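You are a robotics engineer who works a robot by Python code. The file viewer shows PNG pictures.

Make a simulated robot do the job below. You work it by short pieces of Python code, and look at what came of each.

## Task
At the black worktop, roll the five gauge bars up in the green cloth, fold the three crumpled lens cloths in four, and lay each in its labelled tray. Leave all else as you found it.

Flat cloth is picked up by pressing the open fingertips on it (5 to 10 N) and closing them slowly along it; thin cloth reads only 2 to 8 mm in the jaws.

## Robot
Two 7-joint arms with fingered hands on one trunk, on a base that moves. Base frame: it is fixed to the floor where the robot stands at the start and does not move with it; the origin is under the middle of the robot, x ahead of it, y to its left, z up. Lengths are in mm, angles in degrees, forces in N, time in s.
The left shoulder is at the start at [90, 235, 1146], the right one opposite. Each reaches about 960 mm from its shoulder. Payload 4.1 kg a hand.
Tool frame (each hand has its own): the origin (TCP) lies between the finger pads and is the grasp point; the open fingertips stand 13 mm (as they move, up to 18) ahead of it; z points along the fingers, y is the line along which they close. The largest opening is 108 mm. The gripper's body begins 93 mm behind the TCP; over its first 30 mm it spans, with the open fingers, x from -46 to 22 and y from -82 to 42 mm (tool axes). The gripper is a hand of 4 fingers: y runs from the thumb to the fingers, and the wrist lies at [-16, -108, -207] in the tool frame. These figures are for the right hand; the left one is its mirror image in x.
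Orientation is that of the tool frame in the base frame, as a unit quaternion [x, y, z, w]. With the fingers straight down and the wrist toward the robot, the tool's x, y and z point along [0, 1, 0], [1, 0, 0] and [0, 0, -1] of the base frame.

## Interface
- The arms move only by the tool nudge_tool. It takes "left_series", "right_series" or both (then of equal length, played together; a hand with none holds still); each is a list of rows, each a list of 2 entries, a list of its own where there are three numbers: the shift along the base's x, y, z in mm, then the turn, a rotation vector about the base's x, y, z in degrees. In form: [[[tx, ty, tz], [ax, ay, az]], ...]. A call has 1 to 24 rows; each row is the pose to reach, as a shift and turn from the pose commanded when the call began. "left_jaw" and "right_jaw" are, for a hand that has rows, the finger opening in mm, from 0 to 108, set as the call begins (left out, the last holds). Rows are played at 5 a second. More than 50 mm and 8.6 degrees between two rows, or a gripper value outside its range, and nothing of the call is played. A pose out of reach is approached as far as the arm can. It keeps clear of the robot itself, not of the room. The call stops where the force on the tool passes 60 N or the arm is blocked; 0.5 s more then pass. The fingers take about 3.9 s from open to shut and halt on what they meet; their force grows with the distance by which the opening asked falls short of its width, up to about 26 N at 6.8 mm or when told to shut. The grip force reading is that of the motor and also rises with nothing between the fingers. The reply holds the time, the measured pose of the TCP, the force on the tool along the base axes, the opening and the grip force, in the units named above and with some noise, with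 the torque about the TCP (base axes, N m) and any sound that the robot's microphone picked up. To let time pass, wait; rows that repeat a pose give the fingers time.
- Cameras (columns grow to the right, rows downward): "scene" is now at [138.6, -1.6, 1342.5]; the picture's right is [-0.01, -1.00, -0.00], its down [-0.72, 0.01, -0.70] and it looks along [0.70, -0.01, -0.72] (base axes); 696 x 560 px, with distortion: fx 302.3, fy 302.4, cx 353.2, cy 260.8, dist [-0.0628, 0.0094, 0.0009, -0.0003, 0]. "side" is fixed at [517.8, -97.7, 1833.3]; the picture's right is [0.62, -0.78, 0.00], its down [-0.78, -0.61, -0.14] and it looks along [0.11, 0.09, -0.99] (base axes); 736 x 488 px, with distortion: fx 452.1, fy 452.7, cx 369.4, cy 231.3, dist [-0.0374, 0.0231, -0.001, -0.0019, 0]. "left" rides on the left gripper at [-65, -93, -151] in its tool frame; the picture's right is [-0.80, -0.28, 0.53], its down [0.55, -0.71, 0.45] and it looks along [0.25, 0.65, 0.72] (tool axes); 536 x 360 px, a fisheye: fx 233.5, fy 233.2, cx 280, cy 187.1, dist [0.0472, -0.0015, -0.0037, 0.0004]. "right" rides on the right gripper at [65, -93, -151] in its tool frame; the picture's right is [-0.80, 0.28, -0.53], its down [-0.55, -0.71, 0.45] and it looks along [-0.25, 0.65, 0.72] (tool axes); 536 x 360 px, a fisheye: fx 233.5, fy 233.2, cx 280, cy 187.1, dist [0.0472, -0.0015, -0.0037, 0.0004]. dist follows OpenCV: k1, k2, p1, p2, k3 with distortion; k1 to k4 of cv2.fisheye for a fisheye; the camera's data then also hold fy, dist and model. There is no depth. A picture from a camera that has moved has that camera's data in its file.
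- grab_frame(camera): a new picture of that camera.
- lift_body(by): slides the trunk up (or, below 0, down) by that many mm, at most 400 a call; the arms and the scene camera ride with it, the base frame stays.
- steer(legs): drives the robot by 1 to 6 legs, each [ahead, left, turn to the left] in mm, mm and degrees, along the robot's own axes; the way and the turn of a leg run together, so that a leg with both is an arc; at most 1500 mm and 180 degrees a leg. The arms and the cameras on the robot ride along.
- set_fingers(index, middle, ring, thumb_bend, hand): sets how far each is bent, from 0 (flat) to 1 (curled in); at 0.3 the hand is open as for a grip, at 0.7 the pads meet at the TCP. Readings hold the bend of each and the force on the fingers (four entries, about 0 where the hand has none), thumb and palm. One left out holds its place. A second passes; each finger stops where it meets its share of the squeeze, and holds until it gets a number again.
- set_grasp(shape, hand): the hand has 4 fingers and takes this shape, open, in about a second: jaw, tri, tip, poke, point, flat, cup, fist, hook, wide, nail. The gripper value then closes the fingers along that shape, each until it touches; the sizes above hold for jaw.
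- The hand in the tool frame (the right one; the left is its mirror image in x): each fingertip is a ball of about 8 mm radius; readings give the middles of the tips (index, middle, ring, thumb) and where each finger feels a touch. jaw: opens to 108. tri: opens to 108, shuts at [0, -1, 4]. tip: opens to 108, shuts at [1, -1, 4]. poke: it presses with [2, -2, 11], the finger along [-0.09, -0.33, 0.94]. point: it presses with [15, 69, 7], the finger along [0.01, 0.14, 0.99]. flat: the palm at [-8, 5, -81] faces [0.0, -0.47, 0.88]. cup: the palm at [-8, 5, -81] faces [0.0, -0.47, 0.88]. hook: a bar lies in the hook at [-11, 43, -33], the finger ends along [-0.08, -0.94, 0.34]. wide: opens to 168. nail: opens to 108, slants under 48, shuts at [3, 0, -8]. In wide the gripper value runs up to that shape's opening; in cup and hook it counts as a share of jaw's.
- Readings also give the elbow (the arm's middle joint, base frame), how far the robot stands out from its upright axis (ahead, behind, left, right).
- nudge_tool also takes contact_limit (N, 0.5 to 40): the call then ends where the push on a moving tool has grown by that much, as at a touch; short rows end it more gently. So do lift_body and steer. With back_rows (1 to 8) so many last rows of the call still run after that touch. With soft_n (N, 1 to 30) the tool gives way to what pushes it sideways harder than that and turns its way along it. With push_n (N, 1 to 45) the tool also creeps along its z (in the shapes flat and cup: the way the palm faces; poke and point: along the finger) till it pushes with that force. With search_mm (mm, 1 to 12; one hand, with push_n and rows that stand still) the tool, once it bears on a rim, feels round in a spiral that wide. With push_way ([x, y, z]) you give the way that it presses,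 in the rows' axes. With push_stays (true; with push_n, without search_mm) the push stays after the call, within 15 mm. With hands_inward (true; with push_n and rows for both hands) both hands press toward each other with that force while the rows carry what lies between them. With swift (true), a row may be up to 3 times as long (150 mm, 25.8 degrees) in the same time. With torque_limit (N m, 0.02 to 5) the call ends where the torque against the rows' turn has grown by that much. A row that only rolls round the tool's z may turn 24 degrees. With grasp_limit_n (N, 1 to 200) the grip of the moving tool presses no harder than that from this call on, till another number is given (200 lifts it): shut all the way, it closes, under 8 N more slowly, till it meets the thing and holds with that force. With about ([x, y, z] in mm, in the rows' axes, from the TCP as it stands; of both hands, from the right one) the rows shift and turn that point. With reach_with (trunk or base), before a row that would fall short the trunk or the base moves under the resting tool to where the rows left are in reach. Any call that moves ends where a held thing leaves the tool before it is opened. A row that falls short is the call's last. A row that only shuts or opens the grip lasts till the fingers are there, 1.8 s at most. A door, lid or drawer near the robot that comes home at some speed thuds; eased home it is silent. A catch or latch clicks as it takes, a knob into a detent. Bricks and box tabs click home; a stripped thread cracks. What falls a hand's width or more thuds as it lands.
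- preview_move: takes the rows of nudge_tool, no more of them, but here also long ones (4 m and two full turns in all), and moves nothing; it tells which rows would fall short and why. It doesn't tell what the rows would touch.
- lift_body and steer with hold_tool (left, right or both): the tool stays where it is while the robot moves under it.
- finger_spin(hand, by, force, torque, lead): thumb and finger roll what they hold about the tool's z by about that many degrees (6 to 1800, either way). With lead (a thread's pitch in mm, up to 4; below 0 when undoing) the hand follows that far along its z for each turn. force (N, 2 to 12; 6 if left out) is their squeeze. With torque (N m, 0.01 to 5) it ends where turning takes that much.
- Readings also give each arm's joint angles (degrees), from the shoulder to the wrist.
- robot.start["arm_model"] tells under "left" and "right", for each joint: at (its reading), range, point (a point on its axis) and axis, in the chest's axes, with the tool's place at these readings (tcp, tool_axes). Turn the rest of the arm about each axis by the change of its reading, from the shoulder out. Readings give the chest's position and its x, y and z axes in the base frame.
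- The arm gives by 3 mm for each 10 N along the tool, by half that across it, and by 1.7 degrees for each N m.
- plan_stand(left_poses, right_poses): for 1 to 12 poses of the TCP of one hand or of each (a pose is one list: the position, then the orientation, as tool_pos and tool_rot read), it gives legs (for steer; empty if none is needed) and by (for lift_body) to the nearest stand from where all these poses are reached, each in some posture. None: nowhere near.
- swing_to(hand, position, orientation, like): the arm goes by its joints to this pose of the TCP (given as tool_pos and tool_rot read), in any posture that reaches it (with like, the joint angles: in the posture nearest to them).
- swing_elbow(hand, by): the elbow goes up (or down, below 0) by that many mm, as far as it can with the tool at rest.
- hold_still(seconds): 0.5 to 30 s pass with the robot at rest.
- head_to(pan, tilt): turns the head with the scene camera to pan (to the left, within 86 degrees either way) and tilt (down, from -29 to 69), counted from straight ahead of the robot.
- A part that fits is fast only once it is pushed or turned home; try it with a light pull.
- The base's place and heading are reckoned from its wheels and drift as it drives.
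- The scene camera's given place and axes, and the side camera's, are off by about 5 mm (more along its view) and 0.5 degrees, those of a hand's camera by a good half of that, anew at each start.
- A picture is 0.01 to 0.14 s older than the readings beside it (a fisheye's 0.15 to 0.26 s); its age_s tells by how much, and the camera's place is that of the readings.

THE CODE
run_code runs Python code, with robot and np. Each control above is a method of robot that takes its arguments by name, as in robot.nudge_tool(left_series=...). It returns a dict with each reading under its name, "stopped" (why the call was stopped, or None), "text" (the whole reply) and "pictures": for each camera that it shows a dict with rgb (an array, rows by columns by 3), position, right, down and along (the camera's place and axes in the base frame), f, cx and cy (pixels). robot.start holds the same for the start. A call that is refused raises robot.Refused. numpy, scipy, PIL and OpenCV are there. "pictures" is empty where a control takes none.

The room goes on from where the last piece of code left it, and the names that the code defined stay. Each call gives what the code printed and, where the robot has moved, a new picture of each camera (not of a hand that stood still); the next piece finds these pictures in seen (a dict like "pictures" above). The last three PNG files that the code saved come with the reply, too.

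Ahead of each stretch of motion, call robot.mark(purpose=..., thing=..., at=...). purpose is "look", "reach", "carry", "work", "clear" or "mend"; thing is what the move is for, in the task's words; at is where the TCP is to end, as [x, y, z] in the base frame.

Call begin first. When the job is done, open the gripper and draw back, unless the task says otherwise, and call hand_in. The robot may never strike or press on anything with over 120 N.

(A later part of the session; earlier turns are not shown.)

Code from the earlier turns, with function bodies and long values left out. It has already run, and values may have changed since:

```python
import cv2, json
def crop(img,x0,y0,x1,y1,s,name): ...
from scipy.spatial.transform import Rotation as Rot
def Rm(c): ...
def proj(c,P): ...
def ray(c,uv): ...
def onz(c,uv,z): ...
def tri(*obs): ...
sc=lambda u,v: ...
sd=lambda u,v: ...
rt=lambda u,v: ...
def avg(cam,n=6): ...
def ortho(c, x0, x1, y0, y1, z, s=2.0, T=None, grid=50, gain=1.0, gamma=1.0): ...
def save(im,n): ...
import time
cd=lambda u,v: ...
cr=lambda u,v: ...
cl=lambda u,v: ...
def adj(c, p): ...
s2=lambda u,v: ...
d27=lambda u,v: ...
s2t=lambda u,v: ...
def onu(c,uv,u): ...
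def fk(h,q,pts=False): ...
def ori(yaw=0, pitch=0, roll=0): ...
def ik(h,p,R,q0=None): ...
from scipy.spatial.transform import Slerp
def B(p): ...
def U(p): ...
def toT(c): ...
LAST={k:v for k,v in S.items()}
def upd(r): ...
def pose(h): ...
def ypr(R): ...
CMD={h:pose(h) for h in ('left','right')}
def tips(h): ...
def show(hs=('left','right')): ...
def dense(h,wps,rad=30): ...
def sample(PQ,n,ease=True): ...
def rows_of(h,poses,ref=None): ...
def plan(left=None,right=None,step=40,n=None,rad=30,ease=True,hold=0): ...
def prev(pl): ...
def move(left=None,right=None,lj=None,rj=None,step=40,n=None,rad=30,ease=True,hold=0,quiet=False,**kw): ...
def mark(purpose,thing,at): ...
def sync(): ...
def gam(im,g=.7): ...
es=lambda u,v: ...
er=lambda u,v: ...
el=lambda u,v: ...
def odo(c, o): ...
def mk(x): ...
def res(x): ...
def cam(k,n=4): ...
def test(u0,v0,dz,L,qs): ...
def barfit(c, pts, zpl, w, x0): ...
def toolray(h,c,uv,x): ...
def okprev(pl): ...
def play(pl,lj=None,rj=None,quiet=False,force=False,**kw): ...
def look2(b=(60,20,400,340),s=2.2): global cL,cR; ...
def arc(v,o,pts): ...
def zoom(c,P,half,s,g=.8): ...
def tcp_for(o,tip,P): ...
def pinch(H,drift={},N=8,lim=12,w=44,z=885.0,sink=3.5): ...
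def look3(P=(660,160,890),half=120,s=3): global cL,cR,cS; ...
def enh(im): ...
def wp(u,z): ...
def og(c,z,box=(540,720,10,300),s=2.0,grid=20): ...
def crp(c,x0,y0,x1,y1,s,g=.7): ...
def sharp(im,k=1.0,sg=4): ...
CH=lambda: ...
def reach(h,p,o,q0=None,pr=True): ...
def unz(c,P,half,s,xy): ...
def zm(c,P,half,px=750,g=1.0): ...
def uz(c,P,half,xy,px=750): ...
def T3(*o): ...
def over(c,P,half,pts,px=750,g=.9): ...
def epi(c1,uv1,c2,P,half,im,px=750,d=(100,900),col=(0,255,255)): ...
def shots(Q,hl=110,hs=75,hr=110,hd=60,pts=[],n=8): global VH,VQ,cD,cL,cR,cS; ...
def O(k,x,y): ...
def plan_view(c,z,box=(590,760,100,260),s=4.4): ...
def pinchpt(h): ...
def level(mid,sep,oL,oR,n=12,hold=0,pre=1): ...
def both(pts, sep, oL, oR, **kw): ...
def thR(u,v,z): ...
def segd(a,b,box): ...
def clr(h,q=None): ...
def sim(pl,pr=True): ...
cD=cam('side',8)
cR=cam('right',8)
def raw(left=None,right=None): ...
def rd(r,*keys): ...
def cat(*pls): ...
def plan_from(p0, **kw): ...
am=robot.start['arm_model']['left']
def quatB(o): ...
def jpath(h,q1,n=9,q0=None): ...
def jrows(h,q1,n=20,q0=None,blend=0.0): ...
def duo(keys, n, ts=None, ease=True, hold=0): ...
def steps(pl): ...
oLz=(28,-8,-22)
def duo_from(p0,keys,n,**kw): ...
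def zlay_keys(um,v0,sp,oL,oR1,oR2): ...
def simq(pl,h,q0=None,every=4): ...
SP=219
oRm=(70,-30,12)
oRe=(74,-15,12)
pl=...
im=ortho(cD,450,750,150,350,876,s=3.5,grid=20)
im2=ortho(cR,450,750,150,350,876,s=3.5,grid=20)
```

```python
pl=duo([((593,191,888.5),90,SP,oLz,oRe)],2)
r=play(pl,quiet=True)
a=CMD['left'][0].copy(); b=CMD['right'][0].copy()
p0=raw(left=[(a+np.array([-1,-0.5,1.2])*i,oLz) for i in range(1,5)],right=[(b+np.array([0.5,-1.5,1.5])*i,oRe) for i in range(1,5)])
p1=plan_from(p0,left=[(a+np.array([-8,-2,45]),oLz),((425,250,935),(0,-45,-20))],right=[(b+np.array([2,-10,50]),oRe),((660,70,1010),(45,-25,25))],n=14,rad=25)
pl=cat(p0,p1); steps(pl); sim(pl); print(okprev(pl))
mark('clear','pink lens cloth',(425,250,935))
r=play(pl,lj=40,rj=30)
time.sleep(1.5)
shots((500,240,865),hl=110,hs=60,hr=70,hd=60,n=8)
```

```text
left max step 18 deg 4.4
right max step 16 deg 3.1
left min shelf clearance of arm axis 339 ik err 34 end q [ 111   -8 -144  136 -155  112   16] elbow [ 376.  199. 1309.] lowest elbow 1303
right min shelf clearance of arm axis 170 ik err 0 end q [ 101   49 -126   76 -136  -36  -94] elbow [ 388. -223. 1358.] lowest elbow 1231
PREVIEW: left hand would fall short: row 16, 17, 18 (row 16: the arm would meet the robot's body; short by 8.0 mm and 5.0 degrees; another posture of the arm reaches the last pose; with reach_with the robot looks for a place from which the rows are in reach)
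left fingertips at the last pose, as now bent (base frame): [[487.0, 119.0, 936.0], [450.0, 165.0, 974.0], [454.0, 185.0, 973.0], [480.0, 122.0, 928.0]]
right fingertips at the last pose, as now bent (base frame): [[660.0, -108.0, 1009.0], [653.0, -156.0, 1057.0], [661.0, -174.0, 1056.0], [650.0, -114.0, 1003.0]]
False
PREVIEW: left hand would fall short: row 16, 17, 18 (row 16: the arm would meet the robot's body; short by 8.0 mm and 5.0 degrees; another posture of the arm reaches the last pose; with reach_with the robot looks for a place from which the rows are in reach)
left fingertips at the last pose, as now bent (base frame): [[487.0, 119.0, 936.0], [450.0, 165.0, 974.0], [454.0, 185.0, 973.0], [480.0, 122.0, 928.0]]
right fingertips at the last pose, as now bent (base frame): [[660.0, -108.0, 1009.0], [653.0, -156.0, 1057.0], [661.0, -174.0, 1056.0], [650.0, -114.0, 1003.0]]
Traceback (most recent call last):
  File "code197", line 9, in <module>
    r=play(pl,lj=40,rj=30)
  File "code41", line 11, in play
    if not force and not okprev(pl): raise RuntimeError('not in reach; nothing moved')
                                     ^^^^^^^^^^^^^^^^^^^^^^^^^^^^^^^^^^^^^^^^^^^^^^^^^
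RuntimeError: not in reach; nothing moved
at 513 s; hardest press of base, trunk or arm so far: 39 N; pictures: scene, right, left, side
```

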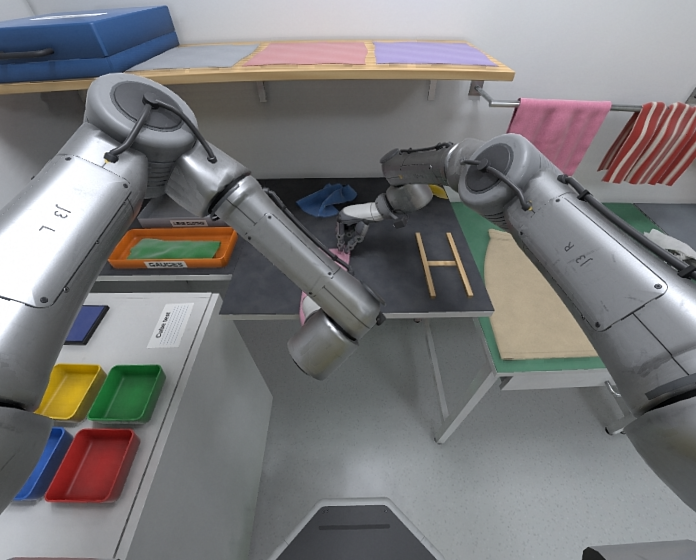

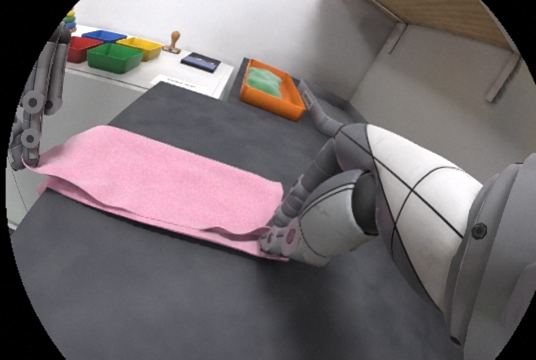

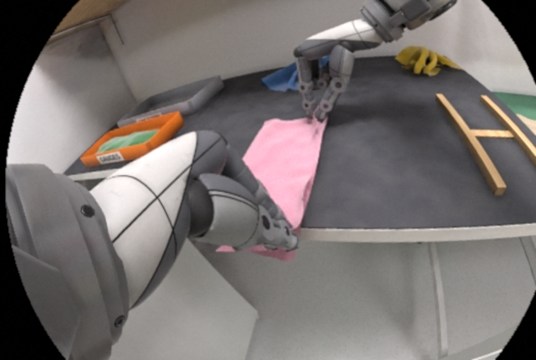

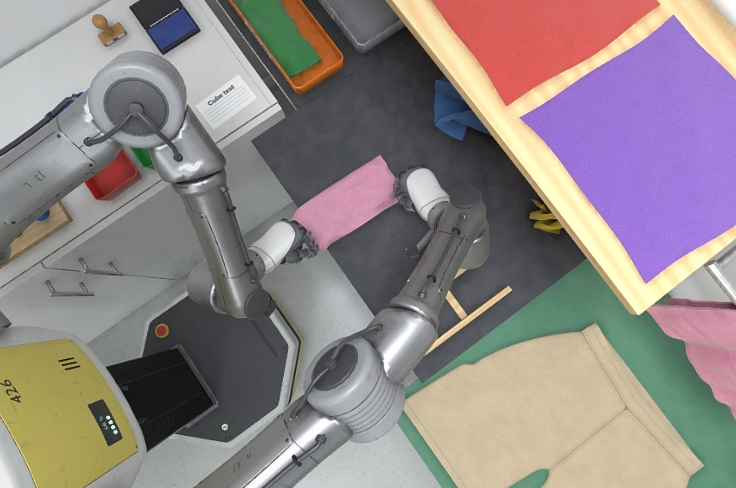

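```python
RNG=np.array(am['range'],float)
def family(h,p,o,ch=None,N=60,seed=0,margin=5):
    rng=np.random.default_rng(seed); R_=o if np.ndim(o)==2 else ori(*o); ch=CH() if ch is None else np.array(ch,float)
    sols=[]
    for i in range(N):
        q0=np.array([rng.uniform(-30,130),rng.uniform(0,110),rng.uniform(-140,0),rng.uniform(40,135),rng.uniform(-160,-40),rng.uniform(-60,100),rng.uniform(-160,20)])
        q,e=ik(h,np.array(p,float)-ch,R_,q0)
        if e<1 and np.all(q>RNG[:,0]+margin) and np.all(q<RNG[:,1]-margin):
            o_=fk(h,q,True); sols.append((q,np.array(o_[2][3])+ch,np.array(o_[2][5])+ch))
    sols.sort(key=lambda s:s[1][2])
    return sols
def fam(h,p,o,k=3,**kw):
    s_=family(h,p,o,**kw)
    print(p,o,len(s_))
    if s_:
        for i in np.unique(np.linspace(0,len(s_)-1,k).round().astype(int)): print('    ',np.round(s_[i][0]),'elb',np.round(s_[i][1]),'wr',np.round(s_[i][2]))
    return s_
for p_,o_ in [((493,240,868),(0,-70,0)),((493,240,868),(0,-70,-25)),((470,240,850),(0,-90,-25)),((470,240,850),(-25,-80,-10)),((437,240,980),(0,-35,-20)),((590,240,888),(0,10,-15))]:
    fam('left',p_,o_,N=30)
```

```text
(493, 240, 868) (0, -70, 0) 3
     [  -1.   19.  -46.   95. -108.  -52.  117.] elb [ 47. 508. 865.] wr [261. 256. 837.]
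     [ 17.  29. -72.  95. -87. -77. 113.] elb [159. 564. 907.] wr [261. 256. 837.]
     [ 19.  30. -75.  95. -85. -80. 114.] elb [173. 567. 914.] wr [261. 256. 837.]
(493, 240, 868) (0, -70, -25) 4
     [-17.  -4. -21. 101. -23.  22.  24.] elb [-47. 370. 861.] wr [286. 342. 828.]
     [ 27.  43. -83.  95. -91. -69. 144.] elb [211. 630. 975.] wr [286. 342. 828.]
     [ 28.  43. -84.  95. -91. -70. 144.] elb [215. 630. 978.] wr [286. 342. 828.]
(470, 240, 850) (0, -90, -25) 4
     [-12.   5. -29.  88.   0.  51.  -2.] elb [-19. 422. 855.] wr [289. 342. 742.]
     [  32.   35.  -94.   77. -102.  -92.  149.] elb [241. 585. 963.] wr [289. 342. 742.]
     [  33.   35.  -94.   77. -102.  -92.  149.] elb [244. 585. 964.] wr [289. 342. 742.]
(470, 240, 850) (-25, -80, -10) 4
     [-13.   3. -21.  91. -23.  43.  26.] elb [-29. 418. 856.] wr [295. 379. 778.]
     [  29.   43.  -85.   85. -109.  -72.  157.] elb [218. 631. 981.] wr [295. 379. 778.]
     [  37.   42.  -98.   85. -100.  -81.  155.] elb [ 257.  620. 1003.] wr [295. 379. 778.]
(437, 240, 980) (0, -35, -20) 0
(590, 240, 888) (0, 10, -15) 27
     [  40.   29.  -28.   95. -142.   84. -134.] elb [308. 549. 999.] wr [ 517.  309. 1100.]
     [  66.   47.  -71.   93. -121.   58. -109.] elb [ 372.  600. 1171.] wr [ 517.  309. 1100.]
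     [ 109.   33. -136.   91. -105.   15.  -76.] elb [ 413.  449. 1382.] wr [ 517.  309. 1100.]
at 513 s; hardest press of base, trunk or arm so far: 39 N; pictures: none, as the robot has not moved
```

```python
def chain(h,wps,q0,ch,nper=8,pr=True):
    q=np.array(q0,float); ch=np.array(ch,float); p_,R_=fk(h,q); p_=p_+ch; worst=0; low=9999; out=[]
    for P,o in wps:
        R1=o if np.ndim(o)==2 else ori(*o); sl=Slerp([0,1],Rot.from_matrix([R_,R1])); e_=0
        for i in range(1,nper+1):
            f_=i/nper
            q,e=ik(h,p_+(np.array(P)-p_)*f_-ch,sl(f_).as_matrix(),q); e_=max(e_,e)
        p_=np.array(P,float); R_=R1; o_=fk(h,q,True)
        if pr: print('   ',P,o,'err',round(e_),np.round(q),'elb',np.round(np.array(o_[2][3])+ch),'wr',np.round(np.array(o_[2][5])+ch))
    return q
qL=np.array(LAST['left_joint angles'],float)
seq=[((450,240,850),(0,-78,-15)),((493,240,870),(0,-62,-15)),((437,240,980),(0,-35,-15)),((590,240,888),(0,10,-15)),((450,240,850),(0,-78,-15))]
for ch in [(-200,168,1236),(-200,20,1236),(-280,168,1236),(-200,60,1136)]:
    print(ch)
    chain('left',seq,qL,ch)
    print('  low branch')
    s_=family('left',*seq[0],ch=ch,N=20)
    q_,e=ik('left',np.array(seq[0][0])-np.array(ch),ori(*seq[0][1]),np.array([10,15,-20,80,-10,30,0.]))
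    chain('left',seq,q_,ch)
```

```text
(-200, 168, 1236)
    (450, 240, 850) (0, -78, -15) err 85 [  89.   -4. -144.   86. -161.  112.  -10.] elb [ 239.  263. 1185.] wr [216. 214. 854.]
    (493, 240, 870) (0, -62, -15) err 81 [  96.    1. -144.   90. -161.   99.  -10.] elb [ 250.  276. 1235.] wr [253. 231. 902.]
    (437, 240, 980) (0, -35, -15) err 54 [ 121.   11. -144.  118. -161.   75.   -1.] elb [ 220.  291. 1420.] wr [ 230.  281. 1084.]
    (590, 240, 888) (0, 10, -15) err 20 [  69.   30.  -62.   47. -108.   53. -145.] elb [ 245.  493. 1148.] wr [ 517.  309. 1100.]
    (450, 240, 850) (0, -78, -15) err 40 [  11.   17.  -22.   74. -161.  -38. -169.] elb [-29. 501. 878.] wr [253. 346. 780.]
  low branch
    (450, 240, 850) (0, -78, -15) err 0 [  2.  -8. -15.  79.  -2.  32.  -3.] elb [-92. 344. 860.] wr [236. 309. 785.]
    (493, 240, 870) (0, -62, -15) err 0 [  6. -12. -11.  89.  -4.   3.   1.] elb [-68. 323. 867.] wr [269. 309. 866.]
    (437, 240, 980) (0, -35, -15) err 0 [ 11. -17. -13. 119. -12. -59.   8.] elb [-38. 285. 884.] wr [ 236.  309. 1078.]
    (590, 240, 888) (0, 10, -15) err 0 [ 53.  -5.   6.  59.   4. -80.  20.] elb [ 187.  323. 1025.] wr [ 517.  309. 1100.]
    (450, 240, 850) (0, -78, -15) err 0 [  2.  -9. -14.  79.  -4.  32.  -1.] elb [-92. 339. 861.] wr [236. 309. 785.]
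(-200, 20, 1236)
    (450, 240, 850) (0, -78, -15) err 125 [  87.   10. -144.   92. -161.  112.   -5.] elb [ 263.  204. 1194.] wr [230. 156. 863.]
    (493, 240, 870) (0, -62, -15) err 121 [  93.   14. -144.   95. -161.  100.   -9.] elb [ 269.  214. 1245.] wr [259. 168. 912.]
    (437, 240, 980) (0, -35, -15) err 100 [ 119.   34. -144.  122. -161.   68.  -18.] elb [ 222.  290. 1446.] wr [ 243.  224. 1117.]
    (590, 240, 888) (0, 10, -15) err 0 [  61.   41.  -53.   48. -103.   55. -161.] elb [ 210.  428. 1136.] wr [ 517.  309. 1100.]
    (450, 240, 850) (0, -78, -15) err 2 [   5.   25.  -14.   78. -161.  -38. -169.] elb [-67. 410. 889.] wr [237. 311. 785.]
  low branch
    (450, 240, 850) (0, -78, -15) err 0 [  1.   7. -11.  82.   3.  33.   8.] elb [-95. 300. 856.] wr [236. 309. 785.]
    (493, 240, 870) (0, -62, -15) err 0 [  5.   8. -10.  92.   1.   5.  15.] elb [-69. 307. 861.] wr [269. 309. 866.]
    (437, 240, 980) (0, -35, -15) err 0 [ 10.  19. -12. 125.   7. -56.  29.] elb [-33. 373. 883.] wr [ 236.  309. 1078.]
    (590, 240, 888) (0, 10, -15) err 0 [ 48.  20. -15.  67.  34. -78.  26.] elb [ 186.  340. 1024.] wr [ 517.  309. 1100.]
    (450, 240, 850) (0, -78, -15) err 0 [  1.   8. -12.  83.   5.  33.   6.] elb [-95. 306. 857.] wr [236. 309. 785.]
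(-280, 168, 1236)
    (450, 240, 850) (0, -78, -15) err 93 [  88.   -3. -144.   73. -161.  102.  -13.] elb [ 160.  272. 1177.] wr [207. 202. 851.]
    (493, 240, 870) (0, -62, -15) err 89 [  94.    2. -144.   74. -161.   84.  -15.] elb [ 173.  288. 1227.] wr [255. 223. 908.]
    (437, 240, 980) (0, -35, -15) err 62 [ 119.   15. -144.  103. -161.   61.   -8.] elb [ 151.  320. 1413.] wr [ 232.  275. 1090.]
    (590, 240, 888) (0, 10, -15) err 15 [  77.   15.  -80.   10.  -75.   45. -169.] elb [ 180.  385. 1165.] wr [ 496.  306. 1099.]
    (450, 240, 850) (0, -78, -15) err 30 [  23.   14.  -21.   57. -161.  -42. -169.] elb [-31. 474. 903.] wr [250. 337. 779.]
  low branch
    (450, 240, 850) (0, -78, -15) err 0 [ 15.  -7. -11.  65.   3.  35.  -4.] elb [-87. 346. 878.] wr [236. 309. 785.]
    (493, 240, 870) (0, -62, -15) err 0 [ 19. -11.  -5.  74.   1.   7.  -2.] elb [-68. 326. 889.] wr [269. 309. 866.]
    (437, 240, 980) (0, -35, -15) err 0 [ 23. -17.  -3. 105.  -9. -55.   7.] elb [-54. 284. 908.] wr [ 236.  309. 1078.]
    (590, 240, 888) (0, 10, -15) err 3 [ 79.  11. -77.  21.  88. -47.  31.] elb [ 179.  353. 1171.] wr [ 513.  309. 1099.]
    (450, 240, 850) (0, -78, -15) err 0 [  35.   24.  -65.   53. -103.  -62.  160.] elb [ 32. 510. 954.] wr [236. 309. 785.]
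(-200, 60, 1136)
    (450, 240, 850) (0, -78, -15) err 101 [ 101.   11. -144.  107. -161.  112.   -6.] elb [ 263.  221. 1192.] wr [226. 190. 860.]
    (493, 240, 870) (0, -62, -15) err 97 [ 106.   15. -144.  107. -161.  102.   -7.] elb [ 260.  234. 1231.] wr [253. 197. 897.]
    (437, 240, 980) (0, -35, -15) err 77 [  36.   57.  -23.  126. -155.   62. -118.] elb [ 77. 592. 993.] wr [ 236.  309. 1078.]
    (590, 240, 888) (0, 10, -15) err 0 [  62.   37.  -33.   56. -120.   72. -155.] elb [ 221.  449. 1042.] wr [ 517.  309. 1100.]
    (450, 240, 850) (0, -78, -15) err 12 [   4.   24.  -10.   96. -161.  -20. -169.] elb [-71. 448. 788.] wr [240. 321. 786.]
  low branch
    (450, 240, 850) (0, -78, -15) err 0 [  0.   2. -11. 100.  -3.  16.  10.] elb [-100.  310.  754.] wr [236. 309. 785.]
    (493, 240, 870) (0, -62, -15) err 0 [  7.   4. -10. 106.  -4. -12.  16.] elb [-51. 321. 762.] wr [269. 309. 866.]
    (437, 240, 980) (0, -35, -15) err 0 [ 22.  13. -11. 131.   5. -76.  28.] elb [ 48. 366. 802.] wr [ 236.  309. 1078.]
    (590, 240, 888) (0, 10, -15) err 0 [ 54.  15.  -8.  72.  28. -92.  28.] elb [212. 341. 951.] wr [ 517.  309. 1100.]
    (450, 240, 850) (0, -78, -15) err 0 [  0.   3. -11. 100.  -1.  15.   8.] elb [-101.  313.  754.] wr [236. 309. 785.]
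at 513 s; hardest press of base, trunk or arm so far: 39 N; pictures: none, as the robot has not moved
```

```python
a=CMD['left'][0].copy(); b=CMD['right'][0].copy()
p0=raw(left=[(a+np.array([-1,-0.5,1.2])*i,oLz) for i in range(1,5)],right=[(b+np.array([0.5,-1.5,1.5])*i,oRe) for i in range(1,5)])
p1=plan_from(p0,left=[(a+np.array([-8,0,50]),oLz),((480,330,1010),(5,-15,-25))],right=[(b+np.array([0,-12,50]),oRe),((615,120,1000),(76,-25,12))],n=12,rad=25)
pl=cat(p0,p1); steps(pl); sim(pl)
mark('clear','pink lens cloth',(480,330,1010))
r=play(pl,lj=40,rj=30)
time.sleep(1.5)
shots((560,240,870),hl=130,hs=70,hr=130,hd=80,n=8)
```

```text
left max step 20 deg 3.2
right max step 17 deg 1.4
left min shelf clearance of arm axis 339 ik err 0 end q [  89   75  -98  141 -160   57  -54] elbow [ 282.  698. 1339.] lowest elbow 1312
right min shelf clearance of arm axis 170 ik err 0 end q [ 103   41 -127   74 -147  -47 -102] elbow [ 406. -173. 1363.] lowest elbow 1231
left joints allow a turn about the tool's z of: [150.0, -350.0]|right joints allow a turn about the tool's z of: [80.0, -100.0]|hardest press of base, trunk or arm so far: 39 N
left p [ 481.   330.2 1009.9] ypr [  4.9 -15.  -24.7] F [-1.6  0.7 -0.7] w 38.2 g 0.1 ff [0.0, 0.0, 0.0, 0.0, 0.0, 0.0] q [ 100   72 -110  142 -163   57  -45] elb [ 293.  674. 1376.]
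right p [ 614.4  119.8 1000.2] ypr [ 76.3 -24.9  11.8] F [0.7 2.9 0.9] w 29.1 g 0.1 ff [0.1, 0.1, 0.1, 0.0, 0.0, 0.1] q [ 104   43 -127   75 -147  -46 -103] elb [ 403. -176. 1369.]
at 517 s; hardest press of base, trunk or arm so far: 39 N; pictures: scene, right, left, side, a.png, b.png
```

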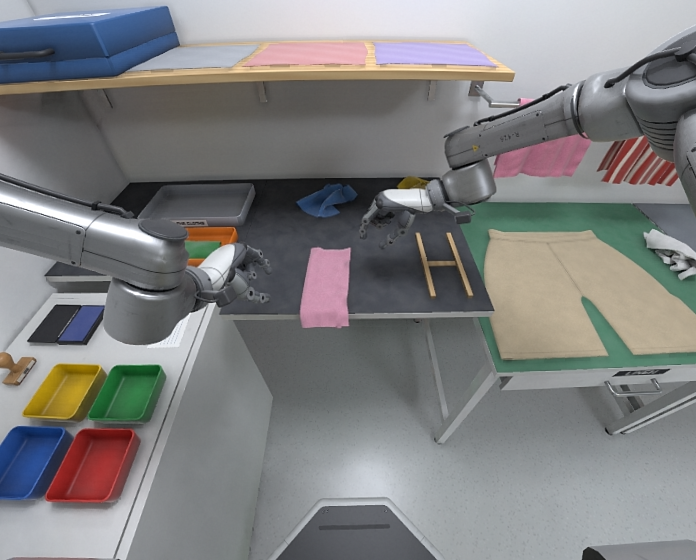

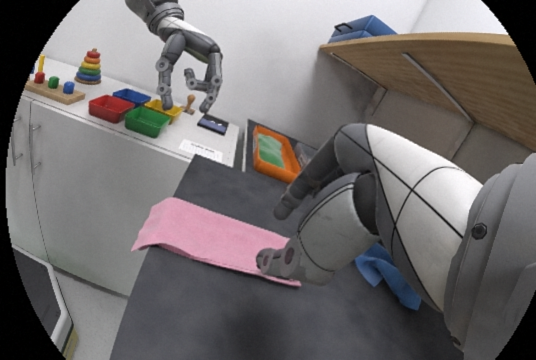

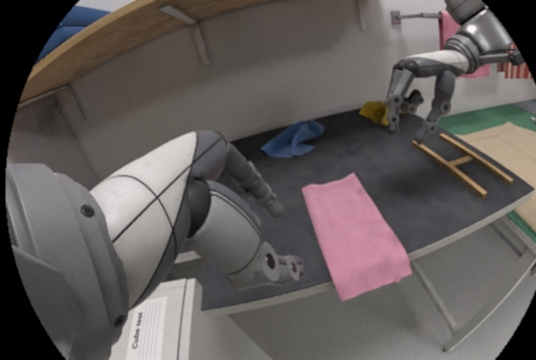

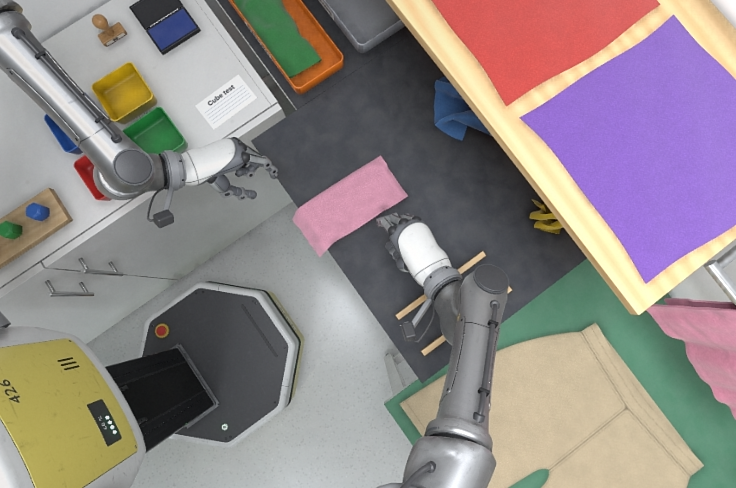

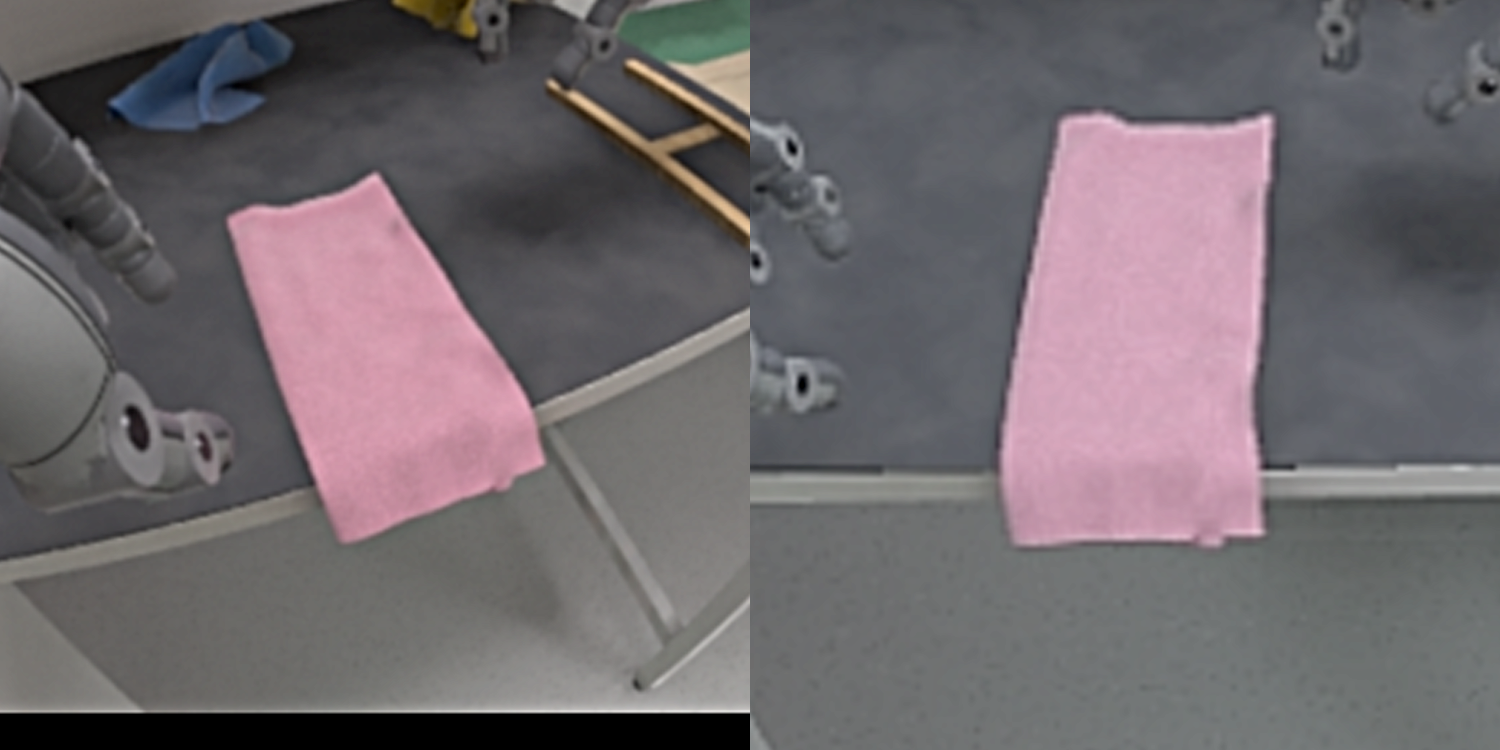

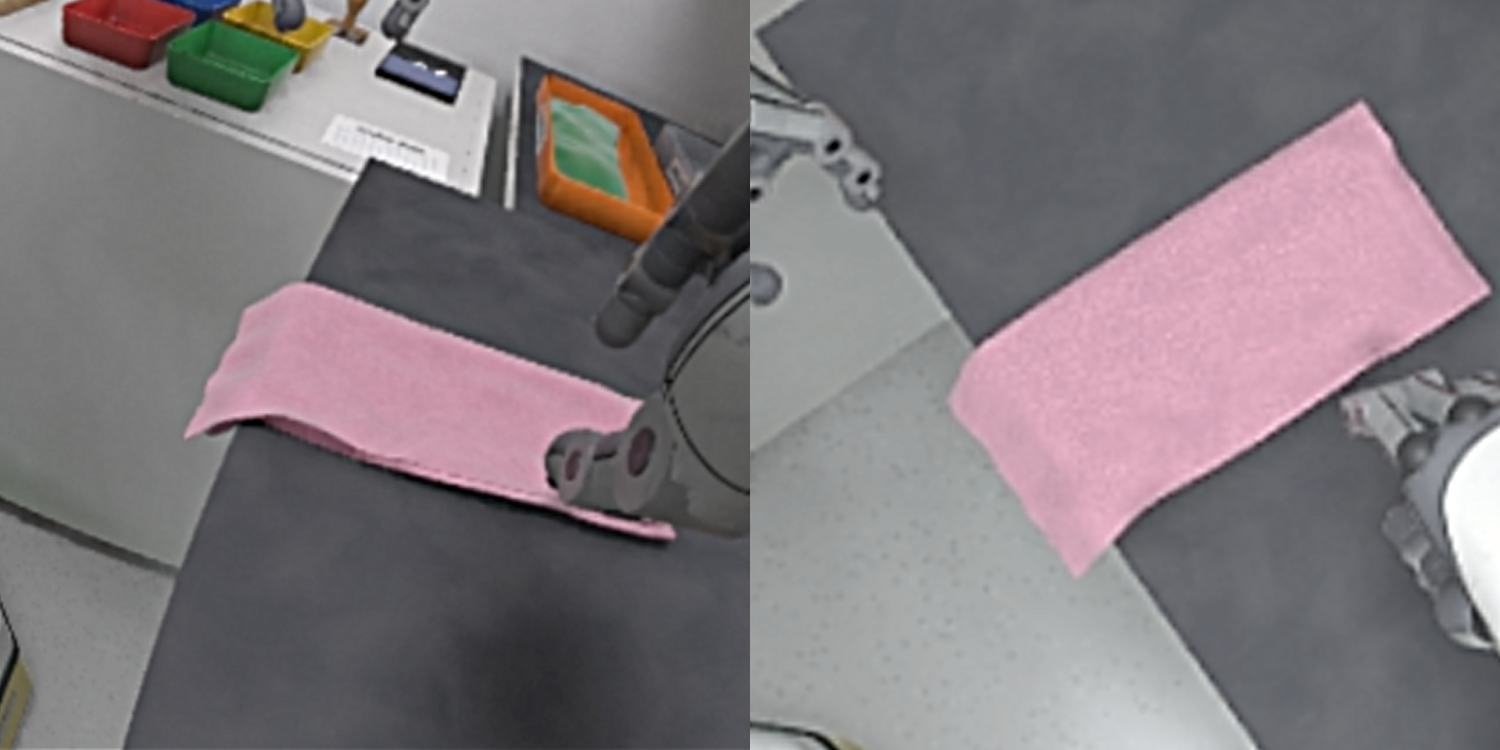

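```python
nl=T3(O('L',343,543),O('S',1014,545),O('R',243,308),O('D',950,402))
nr=T3(O('L',546,463),O('S',1265,535),O('R',184,438),O('D',1077,577))
nb=T3(O('L',503,490),O('S',1215,546),O('R',207,385))
fl=T3(O('L',229,218),O('S',1063,119),O('D',1361,101))
fr=T3(O('L',378,173),O('S',1272,116),O('R',675,538),O('D',1490,290))
ch=np.array([-112,40,1236.])
q0_=np.array(LAST['left_joint angles'],float)
tgtp=np.array([400,240,900.]); tgto=(0,-70,-12)
q1_,e=ik('left',tgtp-ch,ori(*tgto),np.array([0,7,-11,90,3,25,8.])); print(np.round(q1_),e)
for f_ in np.linspace(0,1,11):
    q_=q0_+(q1_-q0_)*f_; o_=fk('left',q_,True)
    print(np.round(o_[0]+ch),'elb',np.round(np.array(o_[2][3])+ch),'wr',np.round(np.array(o_[2][5])+ch),'z',np.round(o_[1][:,2],1))
chain('left',[((450,240,850),(0,-78,-12)),((493,240,870),(0,-62,-12)),((437,240,980),(0,-35,-12)),((590,240,888),(0,10,-12)),((450,240,850),(0,-78,-12))],q1_,ch)
```

```text
[483.5 282.7 849.6] [2.  2.4 5.9 3.3]
[486.1 177.7 853.3] [0.4 0.3 2.1 2.3]
[481.2 203.6 856.8] [2.3 5.  4.7]
[723.9 280.9 874.5] [0.6 0.1 0.5]
[716.7 172.4 881.6] [1.2 0.6 1.5 1.5]
[-22.   3. -15. 115.  -5.  13.   8.] 0.0015083065329019505
[ 403.  199. 1015.] elb [ 220.  544. 1378.] wr [ 242.  288. 1161.] z [ 0.3 -0.4 -0.9]
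[331. 139. 954.] elb [ 256.  529. 1317.] wr [ 229.  250. 1134.] z [-0.  -0.6 -0.8]
[252.  71. 932.] elb [ 275.  514. 1244.] wr [ 214.  213. 1115.] z [-0.3 -0.7 -0.6]
[184.   4. 952.] elb [ 275.  499. 1164.] wr [ 202.  179. 1107.] z [-0.4 -0.9 -0.3]
[ 148.  -52. 1007.] elb [ 253.  482. 1083.] wr [ 200.  155. 1105.] z [-0.3 -0.9  0. ]
[ 157.  -83. 1075.] elb [ 211.  461. 1008.] wr [ 209.  143. 1103.] z [-0.1 -0.9  0.3]
[ 210.  -81. 1132.] elb [152. 437. 944.] wr [ 227.  149. 1091.] z [ 0.3 -0.8  0.5]
[ 291.  -40. 1151.] elb [ 80. 408. 896.] wr [ 245.  172. 1062.] z [ 0.6 -0.7  0.4]
[ 371.   36. 1115.] elb [ -1. 374. 867.] wr [ 252.  209. 1011.] z [ 0.9 -0.5  0.2]
[ 416.  135. 1025.] elb [-83. 334. 858.] wr [232. 255. 943.] z [ 1.  -0.3 -0.1]
[400. 240. 900.] elb [-162.  288.  869.] wr [176. 299. 866.] z [ 0.9 -0.2 -0.3]
    (450, 240, 850) (0, -78, -12) err 0 [-12.   3. -13.  95.  -0.  32.   4.] elb [-98. 291. 856.] wr [233. 299. 785.]
    (493, 240, 870) (0, -62, -12) err 0 [ -8.   2. -12. 105.  -2.   2.   9.] elb [-71. 289. 853.] wr [266. 299. 868.]
    (437, 240, 980) (0, -35, -12) err 0 [ -0.   9. -14. 138.  -2. -64.  20.] elb [-17. 330. 857.] wr [ 234.  299. 1081.]
    (590, 240, 888) (0, 10, -12) err 0 [ 36.  13.  -8.  91.  21. -93.  26.] elb [215. 332. 952.] wr [ 518.  299. 1103.]
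    (450, 240, 850) (0, -78, -12) err 0 [-12.   3. -14.  95.   0.  32.   3.] elb [-98. 293. 856.] wr [233. 299. 785.]
at 517 s; hardest press of base, trunk or arm so far: 39 N; pictures: none, as the robot has not moved
```

```python
mark('reach','pink lens cloth',(405,205,1010))
r=robot.steer(legs=[[-75,-125,0]]); upd(r); sync()
print(r['stopped'], r['text'].split('\n')[-2:]); show(); print(CH())
q0_=np.array(LAST['left_joint angles'],float)
def jdev(h,q0,q1,n=21):
    pa=fk(h,q0)[0]; pb=fk(h,q1)[0]; dv=0; lo=9999; um=0
    for f_ in np.linspace(0,1,n):
        p_=fk(h,q0+(q1-q0)*f_)[0]; ab=pb-pa; t_=np.clip((p_-pa)@ab/(ab@ab+1e-9),0,1)
        dv=max(dv,np.linalg.norm(p_-pa-t_*ab)); lo=min(lo,p_[2]); um=max(um,p_[0])
    return round(dv),round(lo+CH()[2]),round(um+CH()[0])
rng=np.random.default_rng(1); best=[]
for i in range(250):
    p_=np.array([rng.uniform(380,450),rng.uniform(150,330),rng.uniform(900,1050)]); o_=(rng.uniform(-25,10),rng.uniform(-70,-20),rng.uniform(-45,0))
    sw=rng.uniform(0,1)
    q1_,e=ik('left',p_-CH(),ori(*o_),np.array([0,7,-11,100,3,-20,8.])*(1-sw)+sw*np.array([50,60,-60,125,30,-40,90.]))
    if e<1 and abs(q1_[4]+q1_[6])<170: best.append((jdev('left',q0_,q1_),np.round(p_),np.round(o_),np.round(q1_)))
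best.sort(key=lambda b:b[0][0])
for b in best[:8]: print(b)
```

```text
None ['head pan, tilt: [-0.8, 45.5]', 'hardest press of base, trunk or arm so far: 39 N']
left p [ 404.7  202.5 1010.2] ypr [  5.1 -14.9 -24.8] F [-1.6  2.2 -0.7] w 38.2 g 0.1 ff [0.1, 0.0, 0.0, 0.0, 0.1, 0.0] q [ 100   72 -110  142 -163   57  -45] elb [ 218.  546. 1376.]
right p [ 538.9   -7.7 1000.4] ypr [ 76.1 -25.   12. ] F [ 0.3  1.9 -0.2] w 29.1 g 0.0 ff [0.0, 0.1, 0.1, 0.1, 0.0, 0.1] q [ 104   43 -127   75 -147  -46 -103] elb [ 328. -304. 1368.]
[-110.7   40.5 1235.6]
((106, 944, 404), array([401., 198., 950.]), array([ -8., -60., -33.]), array([ 37.,  69., -86., 111., -93., -55., 168.]))
((126, 922, 416), array([416., 321., 922.]), array([  8., -54., -26.]), array([ 15.,  73., -66., 112., -79., -55., 155.]))
((138, 943, 404), array([388., 187., 943.]), array([-14., -54., -19.]), array([ 25.,  67., -75., 119., -79., -47., 142.]))
((142, 931, 404), array([404., 271., 931.]), array([ -7., -54., -17.]), array([  3.,  65., -46., 116., -84., -35., 145.]))
((148, 906, 440), array([440., 205., 906.]), array([  2., -58., -30.]), array([ 17.,  56., -61., 105., -89., -45., 153.]))
((149, 986, 406), array([ 406.,  306., 1037.]), array([ -3., -21., -12.]), array([  95.,   93., -133.,  141.,  -18.,  -44.,  130.]))
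((155, 984, 404), array([ 388.,  252., 1041.]), array([-24., -27.,  -2.]), array([  97.,   88., -136.,  141.,  -32.,  -42.,  126.]))
((159, 922, 434), array([434., 245., 922.]), array([  9., -50., -32.]), array([ 12.,  61., -57., 113., -73., -44., 144.]))
at 519 s; hardest press of base, trunk or arm so far: 39 N; pictures: scene, right, left, side
```

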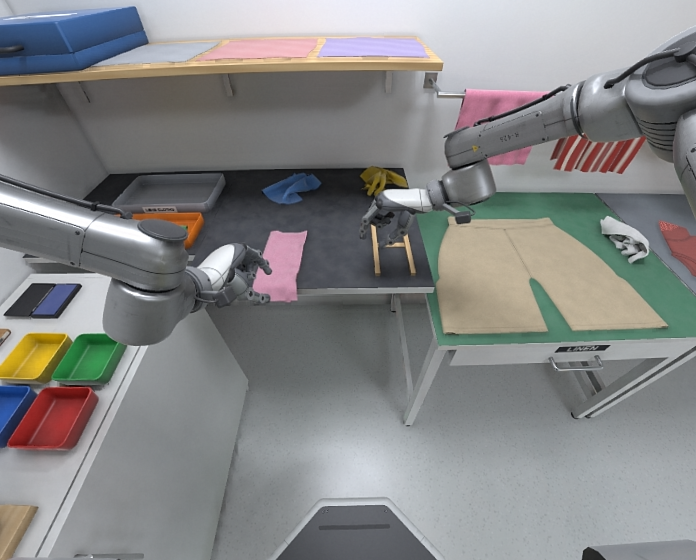

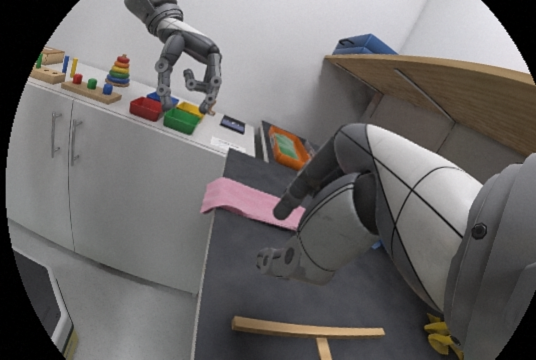

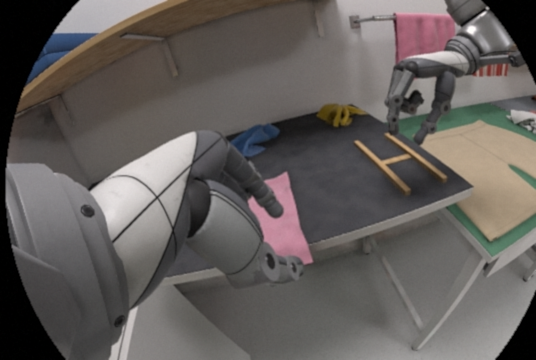

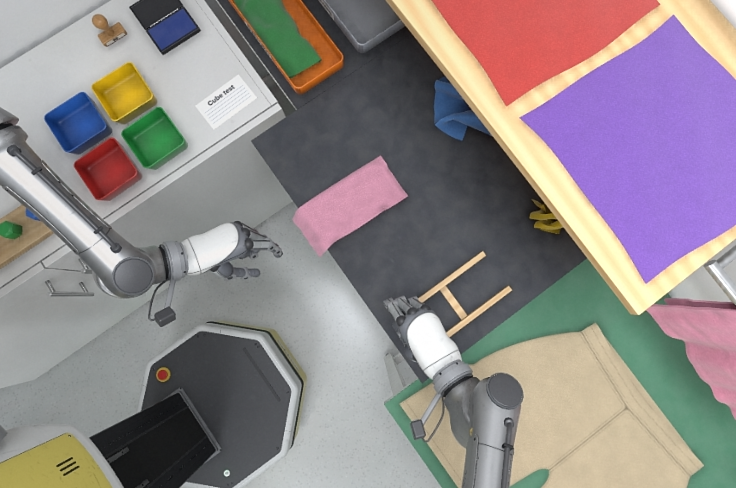

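```python
def cabclr(P):
    # distance of a point from the cabinet with its things (v>=470 up to z 850; v>=530 up to z 930)
    d1=np.hypot(max(470-P[1],0),max(P[2]-850,0)); d2=np.hypot(max(530-P[1],0),max(P[2]-930,0))
    return min(d1,d2)
def armcab(h,q):
    o_=fk(h,q,True); E=np.array(o_[2][3])+CH(); W=np.array(o_[2][5])+CH()
    return min(cabclr(E+(W-E)*f_) for f_ in (0,.33,.66,1))
def jcab(h,q0,q1,n=15): return round(min(armcab(h,q0+(q1-q0)*f_) for f_ in np.linspace(0,1,n)))
rng=np.random.default_rng(2); best=[]
for i in range(500):
    p_=np.array([rng.uniform(330,440),rng.uniform(60,300),rng.uniform(880,1080)]); o_=(rng.uniform(-35,10),rng.uniform(-85,-20),rng.uniform(-45,10))
    sw=rng.uniform(0,0.7)
    q1_,e=ik('left',p_-CH(),ori(*o_),np.array([0,7,-11,100,-20,-20,30.])*(1-sw)+sw*np.array([30,60,-70,120,-80,-50,140.]))
    if e<1 and abs(q1_[4]+q1_[6])<170:
        E=np.array(fk('left',q1_,True)[2][3])+CH()
        if E[2]<1000: best.append((jdev('left',q0_,q1_),jcab('left',q0_,q1_),np.round(p_),np.round(o_),np.round(q1_),np.round(E)))
best.sort(key=lambda b:b[0][0])
for b in [b for b in best if b[1]>85][:10]: print(b)
```

```text
((237, 911, 404), 91, array([378.,  64., 911.]), array([  6., -68.,   4.]), array([  2.,  12., -58.,  99., -99., -69.,  95.]), array([-13., 333., 857.]))
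((297, 929, 421), 94, array([421.,  66., 966.]), array([ -2., -72., -36.]), array([ -9.,   4., -27., 109., -30.,  15.,  43.]), array([-76., 292., 853.]))
((299, 982, 416), 89, array([ 411.,   70., 1031.]), array([ -9., -30., -15.]), array([ 34.,  35., -58., 140.,  -9., -82.,  74.]), array([188., 456., 980.]))
((323, 920, 404), 92, array([342.,  85., 920.]), array([  5., -41.,   2.]), array([ -6.,   7., -56., 122., -67., -69.,  58.]), array([-68., 300., 853.]))
((328, 918, 404), 100, array([392.,  65., 957.]), array([-19., -73.,  -6.]), array([-18.,  -4., -29., 113., -34.,  12.,  26.]), array([-136.,  235.,  865.]))
((333, 907, 404), 105, array([390.,  73., 927.]), array([  2., -79., -28.]), array([-20.,  -7., -26., 105., -24.,  27.,  18.]), array([-141.,  216.,  869.]))
((334, 954, 420), 114, array([ 420.,   88., 1074.]), array([  7., -69., -10.]), array([ -0.,   3., -41., 122., -77., -40.,  67.]), array([-22., 280., 853.]))
((339, 966, 413), 107, array([ 411.,   81., 1006.]), array([ -4., -42.,  -1.]), array([ 15.,  16., -54., 130., -42., -78.,  53.]), array([ 81., 354., 879.]))
((340, 958, 404), 120, array([ 347.,  113., 1024.]), array([  4., -44.,   8.]), array([  8.,   6., -59., 133., -64., -88.,  43.]), array([ 26., 292., 858.]))
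((343, 937, 404), 87, array([ 360.,  109., 1005.]), array([ -6., -56.,  -0.]), array([-16.,   3., -42., 131., -60., -35.,  44.]), array([-126.,  277.,  860.]))
at 519 s; hardest press of base, trunk or arm so far: 39 N; pictures: none, as the robot has not moved
```

```python
s=cam('scene',6); d=cam('side',6); cr_=cam('right',6)
im=ortho(d,-150,600,380,900,845,s=1.3,grid=50); im2=ortho(s,-150,600,380,900,845,s=1.3,grid=50)
save(np.hstack([im,im2]),'a.png')
save(cv2.resize(cr_['rgb'][20:200,0:280].astype(np.uint8),None,fx=5,fy=5,interpolation=cv2.INTER_CUBIC),'b.png')
```

```text
at 519 s; hardest press of base, trunk or arm so far: 39 N; pictures: a.png, b.png
```

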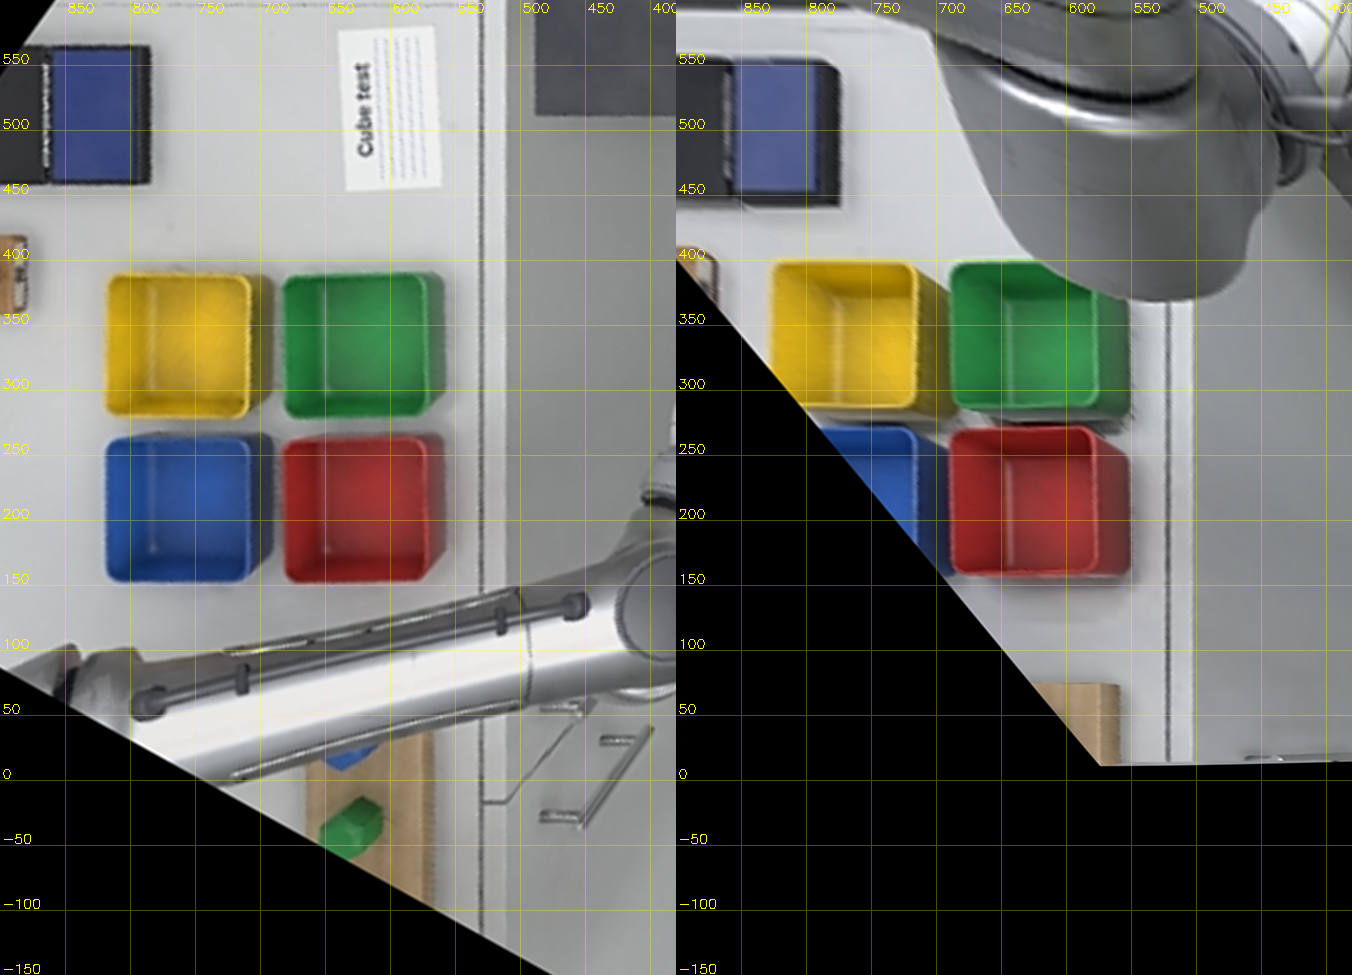

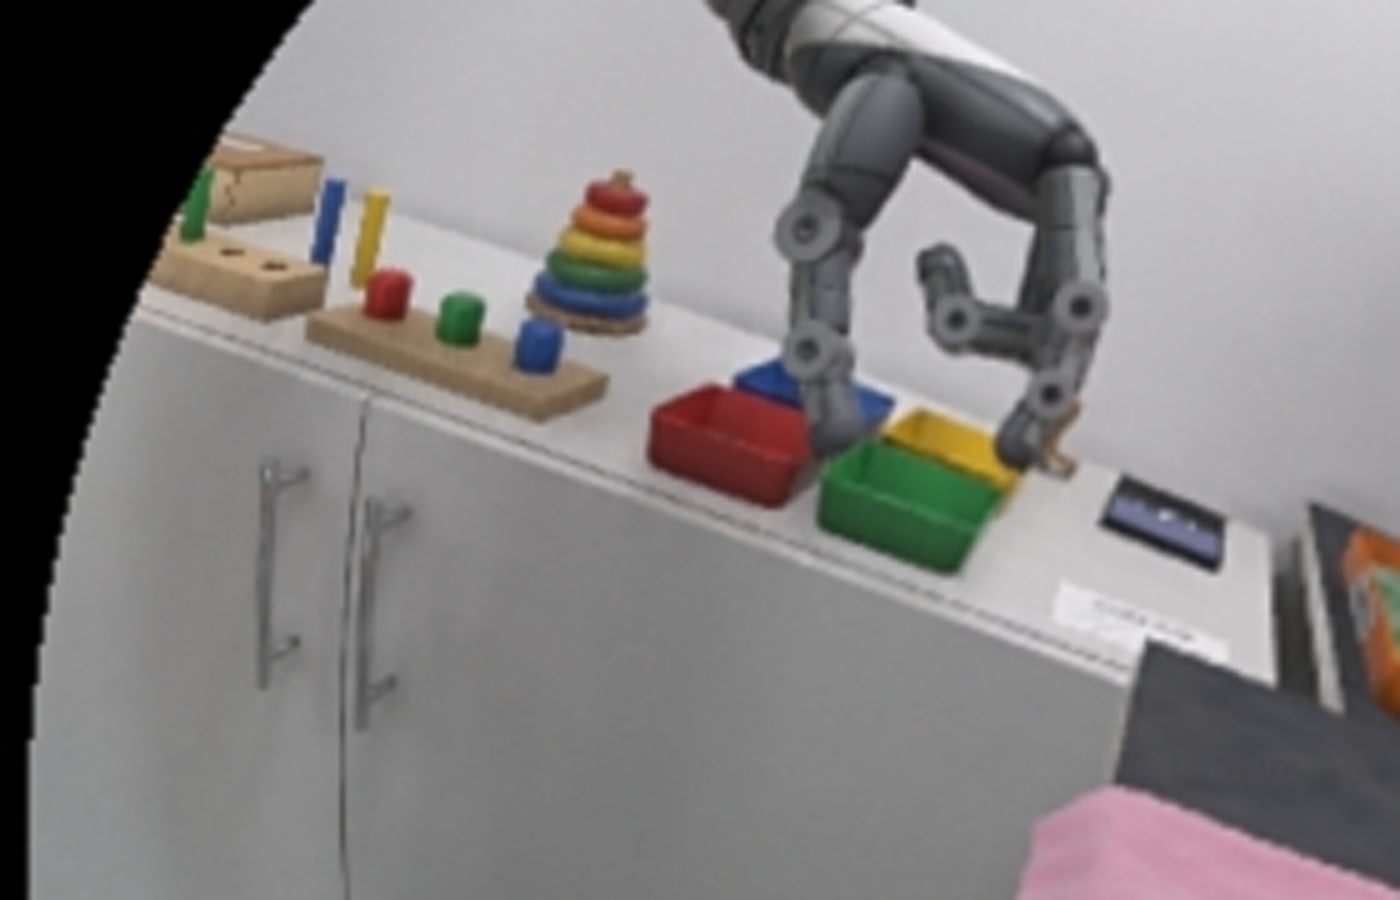

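```python
def cabclr(P):
    return min(np.hypot(max(a-P[1],0),max(P[2]-b,0)) for a,b in ((470,815),(545,865),(600,910)))
rng=np.random.default_rng(3); best=[]
for i in range(350):
    p_=np.array([rng.uniform(390,430),rng.uniform(170,260),rng.uniform(860,950)]); o_=(rng.uniform(-15,5),rng.uniform(-75,-50),rng.uniform(-30,0))
    sw=rng.uniform(0.3,1)
    q1_,e=ik('left',p_-CH(),ori(*o_),np.array([0,7,-11,100,-20,-20,30.])*(1-sw)+sw*np.array([25,55,-70,115,-85,-55,145.]))
    if e<1 and abs(q1_[4]+q1_[6])<170:
        E=np.array(fk('left',q1_,True)[2][3])+CH()
        best.append((jdev('left',q0_,q1_),jcab('left',q0_,q1_),np.round(p_),np.round(o_),np.round(q1_),np.round(E)))
best.sort(key=lambda b:b[5][2])
sel=[b for b in best if b[1]>90 and b[0][0]<180]
for b in sel[:6]: print(b)
seq=[((450,225,845),(0,-78,-12)),((493,225,870),(0,-62,-12)),((437,225,980),(0,-35,-12)),((590,225,888),(0,10,-12)),((450,225,850),(0,-78,-12))]
chain('left',seq,sel[0][4],CH())
```

```text
((174, 901, 416), 91, array([416., 179., 901.]), array([  5., -67., -25.]), array([ 17.,  50., -69., 104., -91., -61., 140.]), array([ 72., 547., 984.]))
((157, 860, 417), 94, array([417., 183., 860.]), array([-10., -64., -11.]), array([ 18.,  51., -71., 101., -91., -57., 141.]), array([ 76., 551., 991.]))
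((135, 889, 404), 96, array([404., 176., 889.]), array([ -7., -75., -20.]), array([  19.,   51.,  -70.,   97., -106.,  -62.,  154.]), array([ 80., 552., 994.]))
((119, 869, 414), 99, array([414., 172., 869.]), array([-10., -73., -22.]), array([  20.,   51.,  -70.,   93., -109.,  -59.,  162.]), array([ 89., 550., 995.]))
((169, 898, 417), 94, array([417., 220., 898.]), array([ -7., -74.,  -8.]), array([ 16.,  52., -68., 100., -97., -66., 141.]), array([ 64., 560., 995.]))
((154, 876, 411), 91, array([410., 241., 876.]), array([  3., -66., -24.]), array([   9.,   54.,  -58.,  101., -101.,  -54.,  154.]), array([ 24., 573., 997.]))
    (450, 225, 845) (0, -78, -12) err 0 [  18.   44.  -69.   84. -101.  -72.  149.] elb [ 83. 518. 962.] wr [233. 284. 781.]
    (493, 225, 870) (0, -62, -12) err 0 [ 21.  49. -65.  96. -81. -56. 137.] elb [ 96. 541. 990.] wr [266. 284. 868.]
    (437, 225, 980) (0, -35, -12) err 0 [ 30.  64. -68. 135. -26. -65. 102.] elb [ 118.  598. 1088.] wr [ 234.  284. 1081.]
    (590, 225, 888) (0, 10, -12) err 0 [ 61.  53. -74.  98.  55. -55.  71.] elb [ 267.  510. 1160.] wr [ 518.  284. 1103.]
    (450, 225, 850) (0, -78, -12) err 0 [  15.   44.  -64.   85. -104.  -69.  149.] elb [ 70. 518. 956.] wr [233. 284. 786.]
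at 519 s; hardest press of base, trunk or arm so far: 39 N; pictures: none, as the robot has not moved
```

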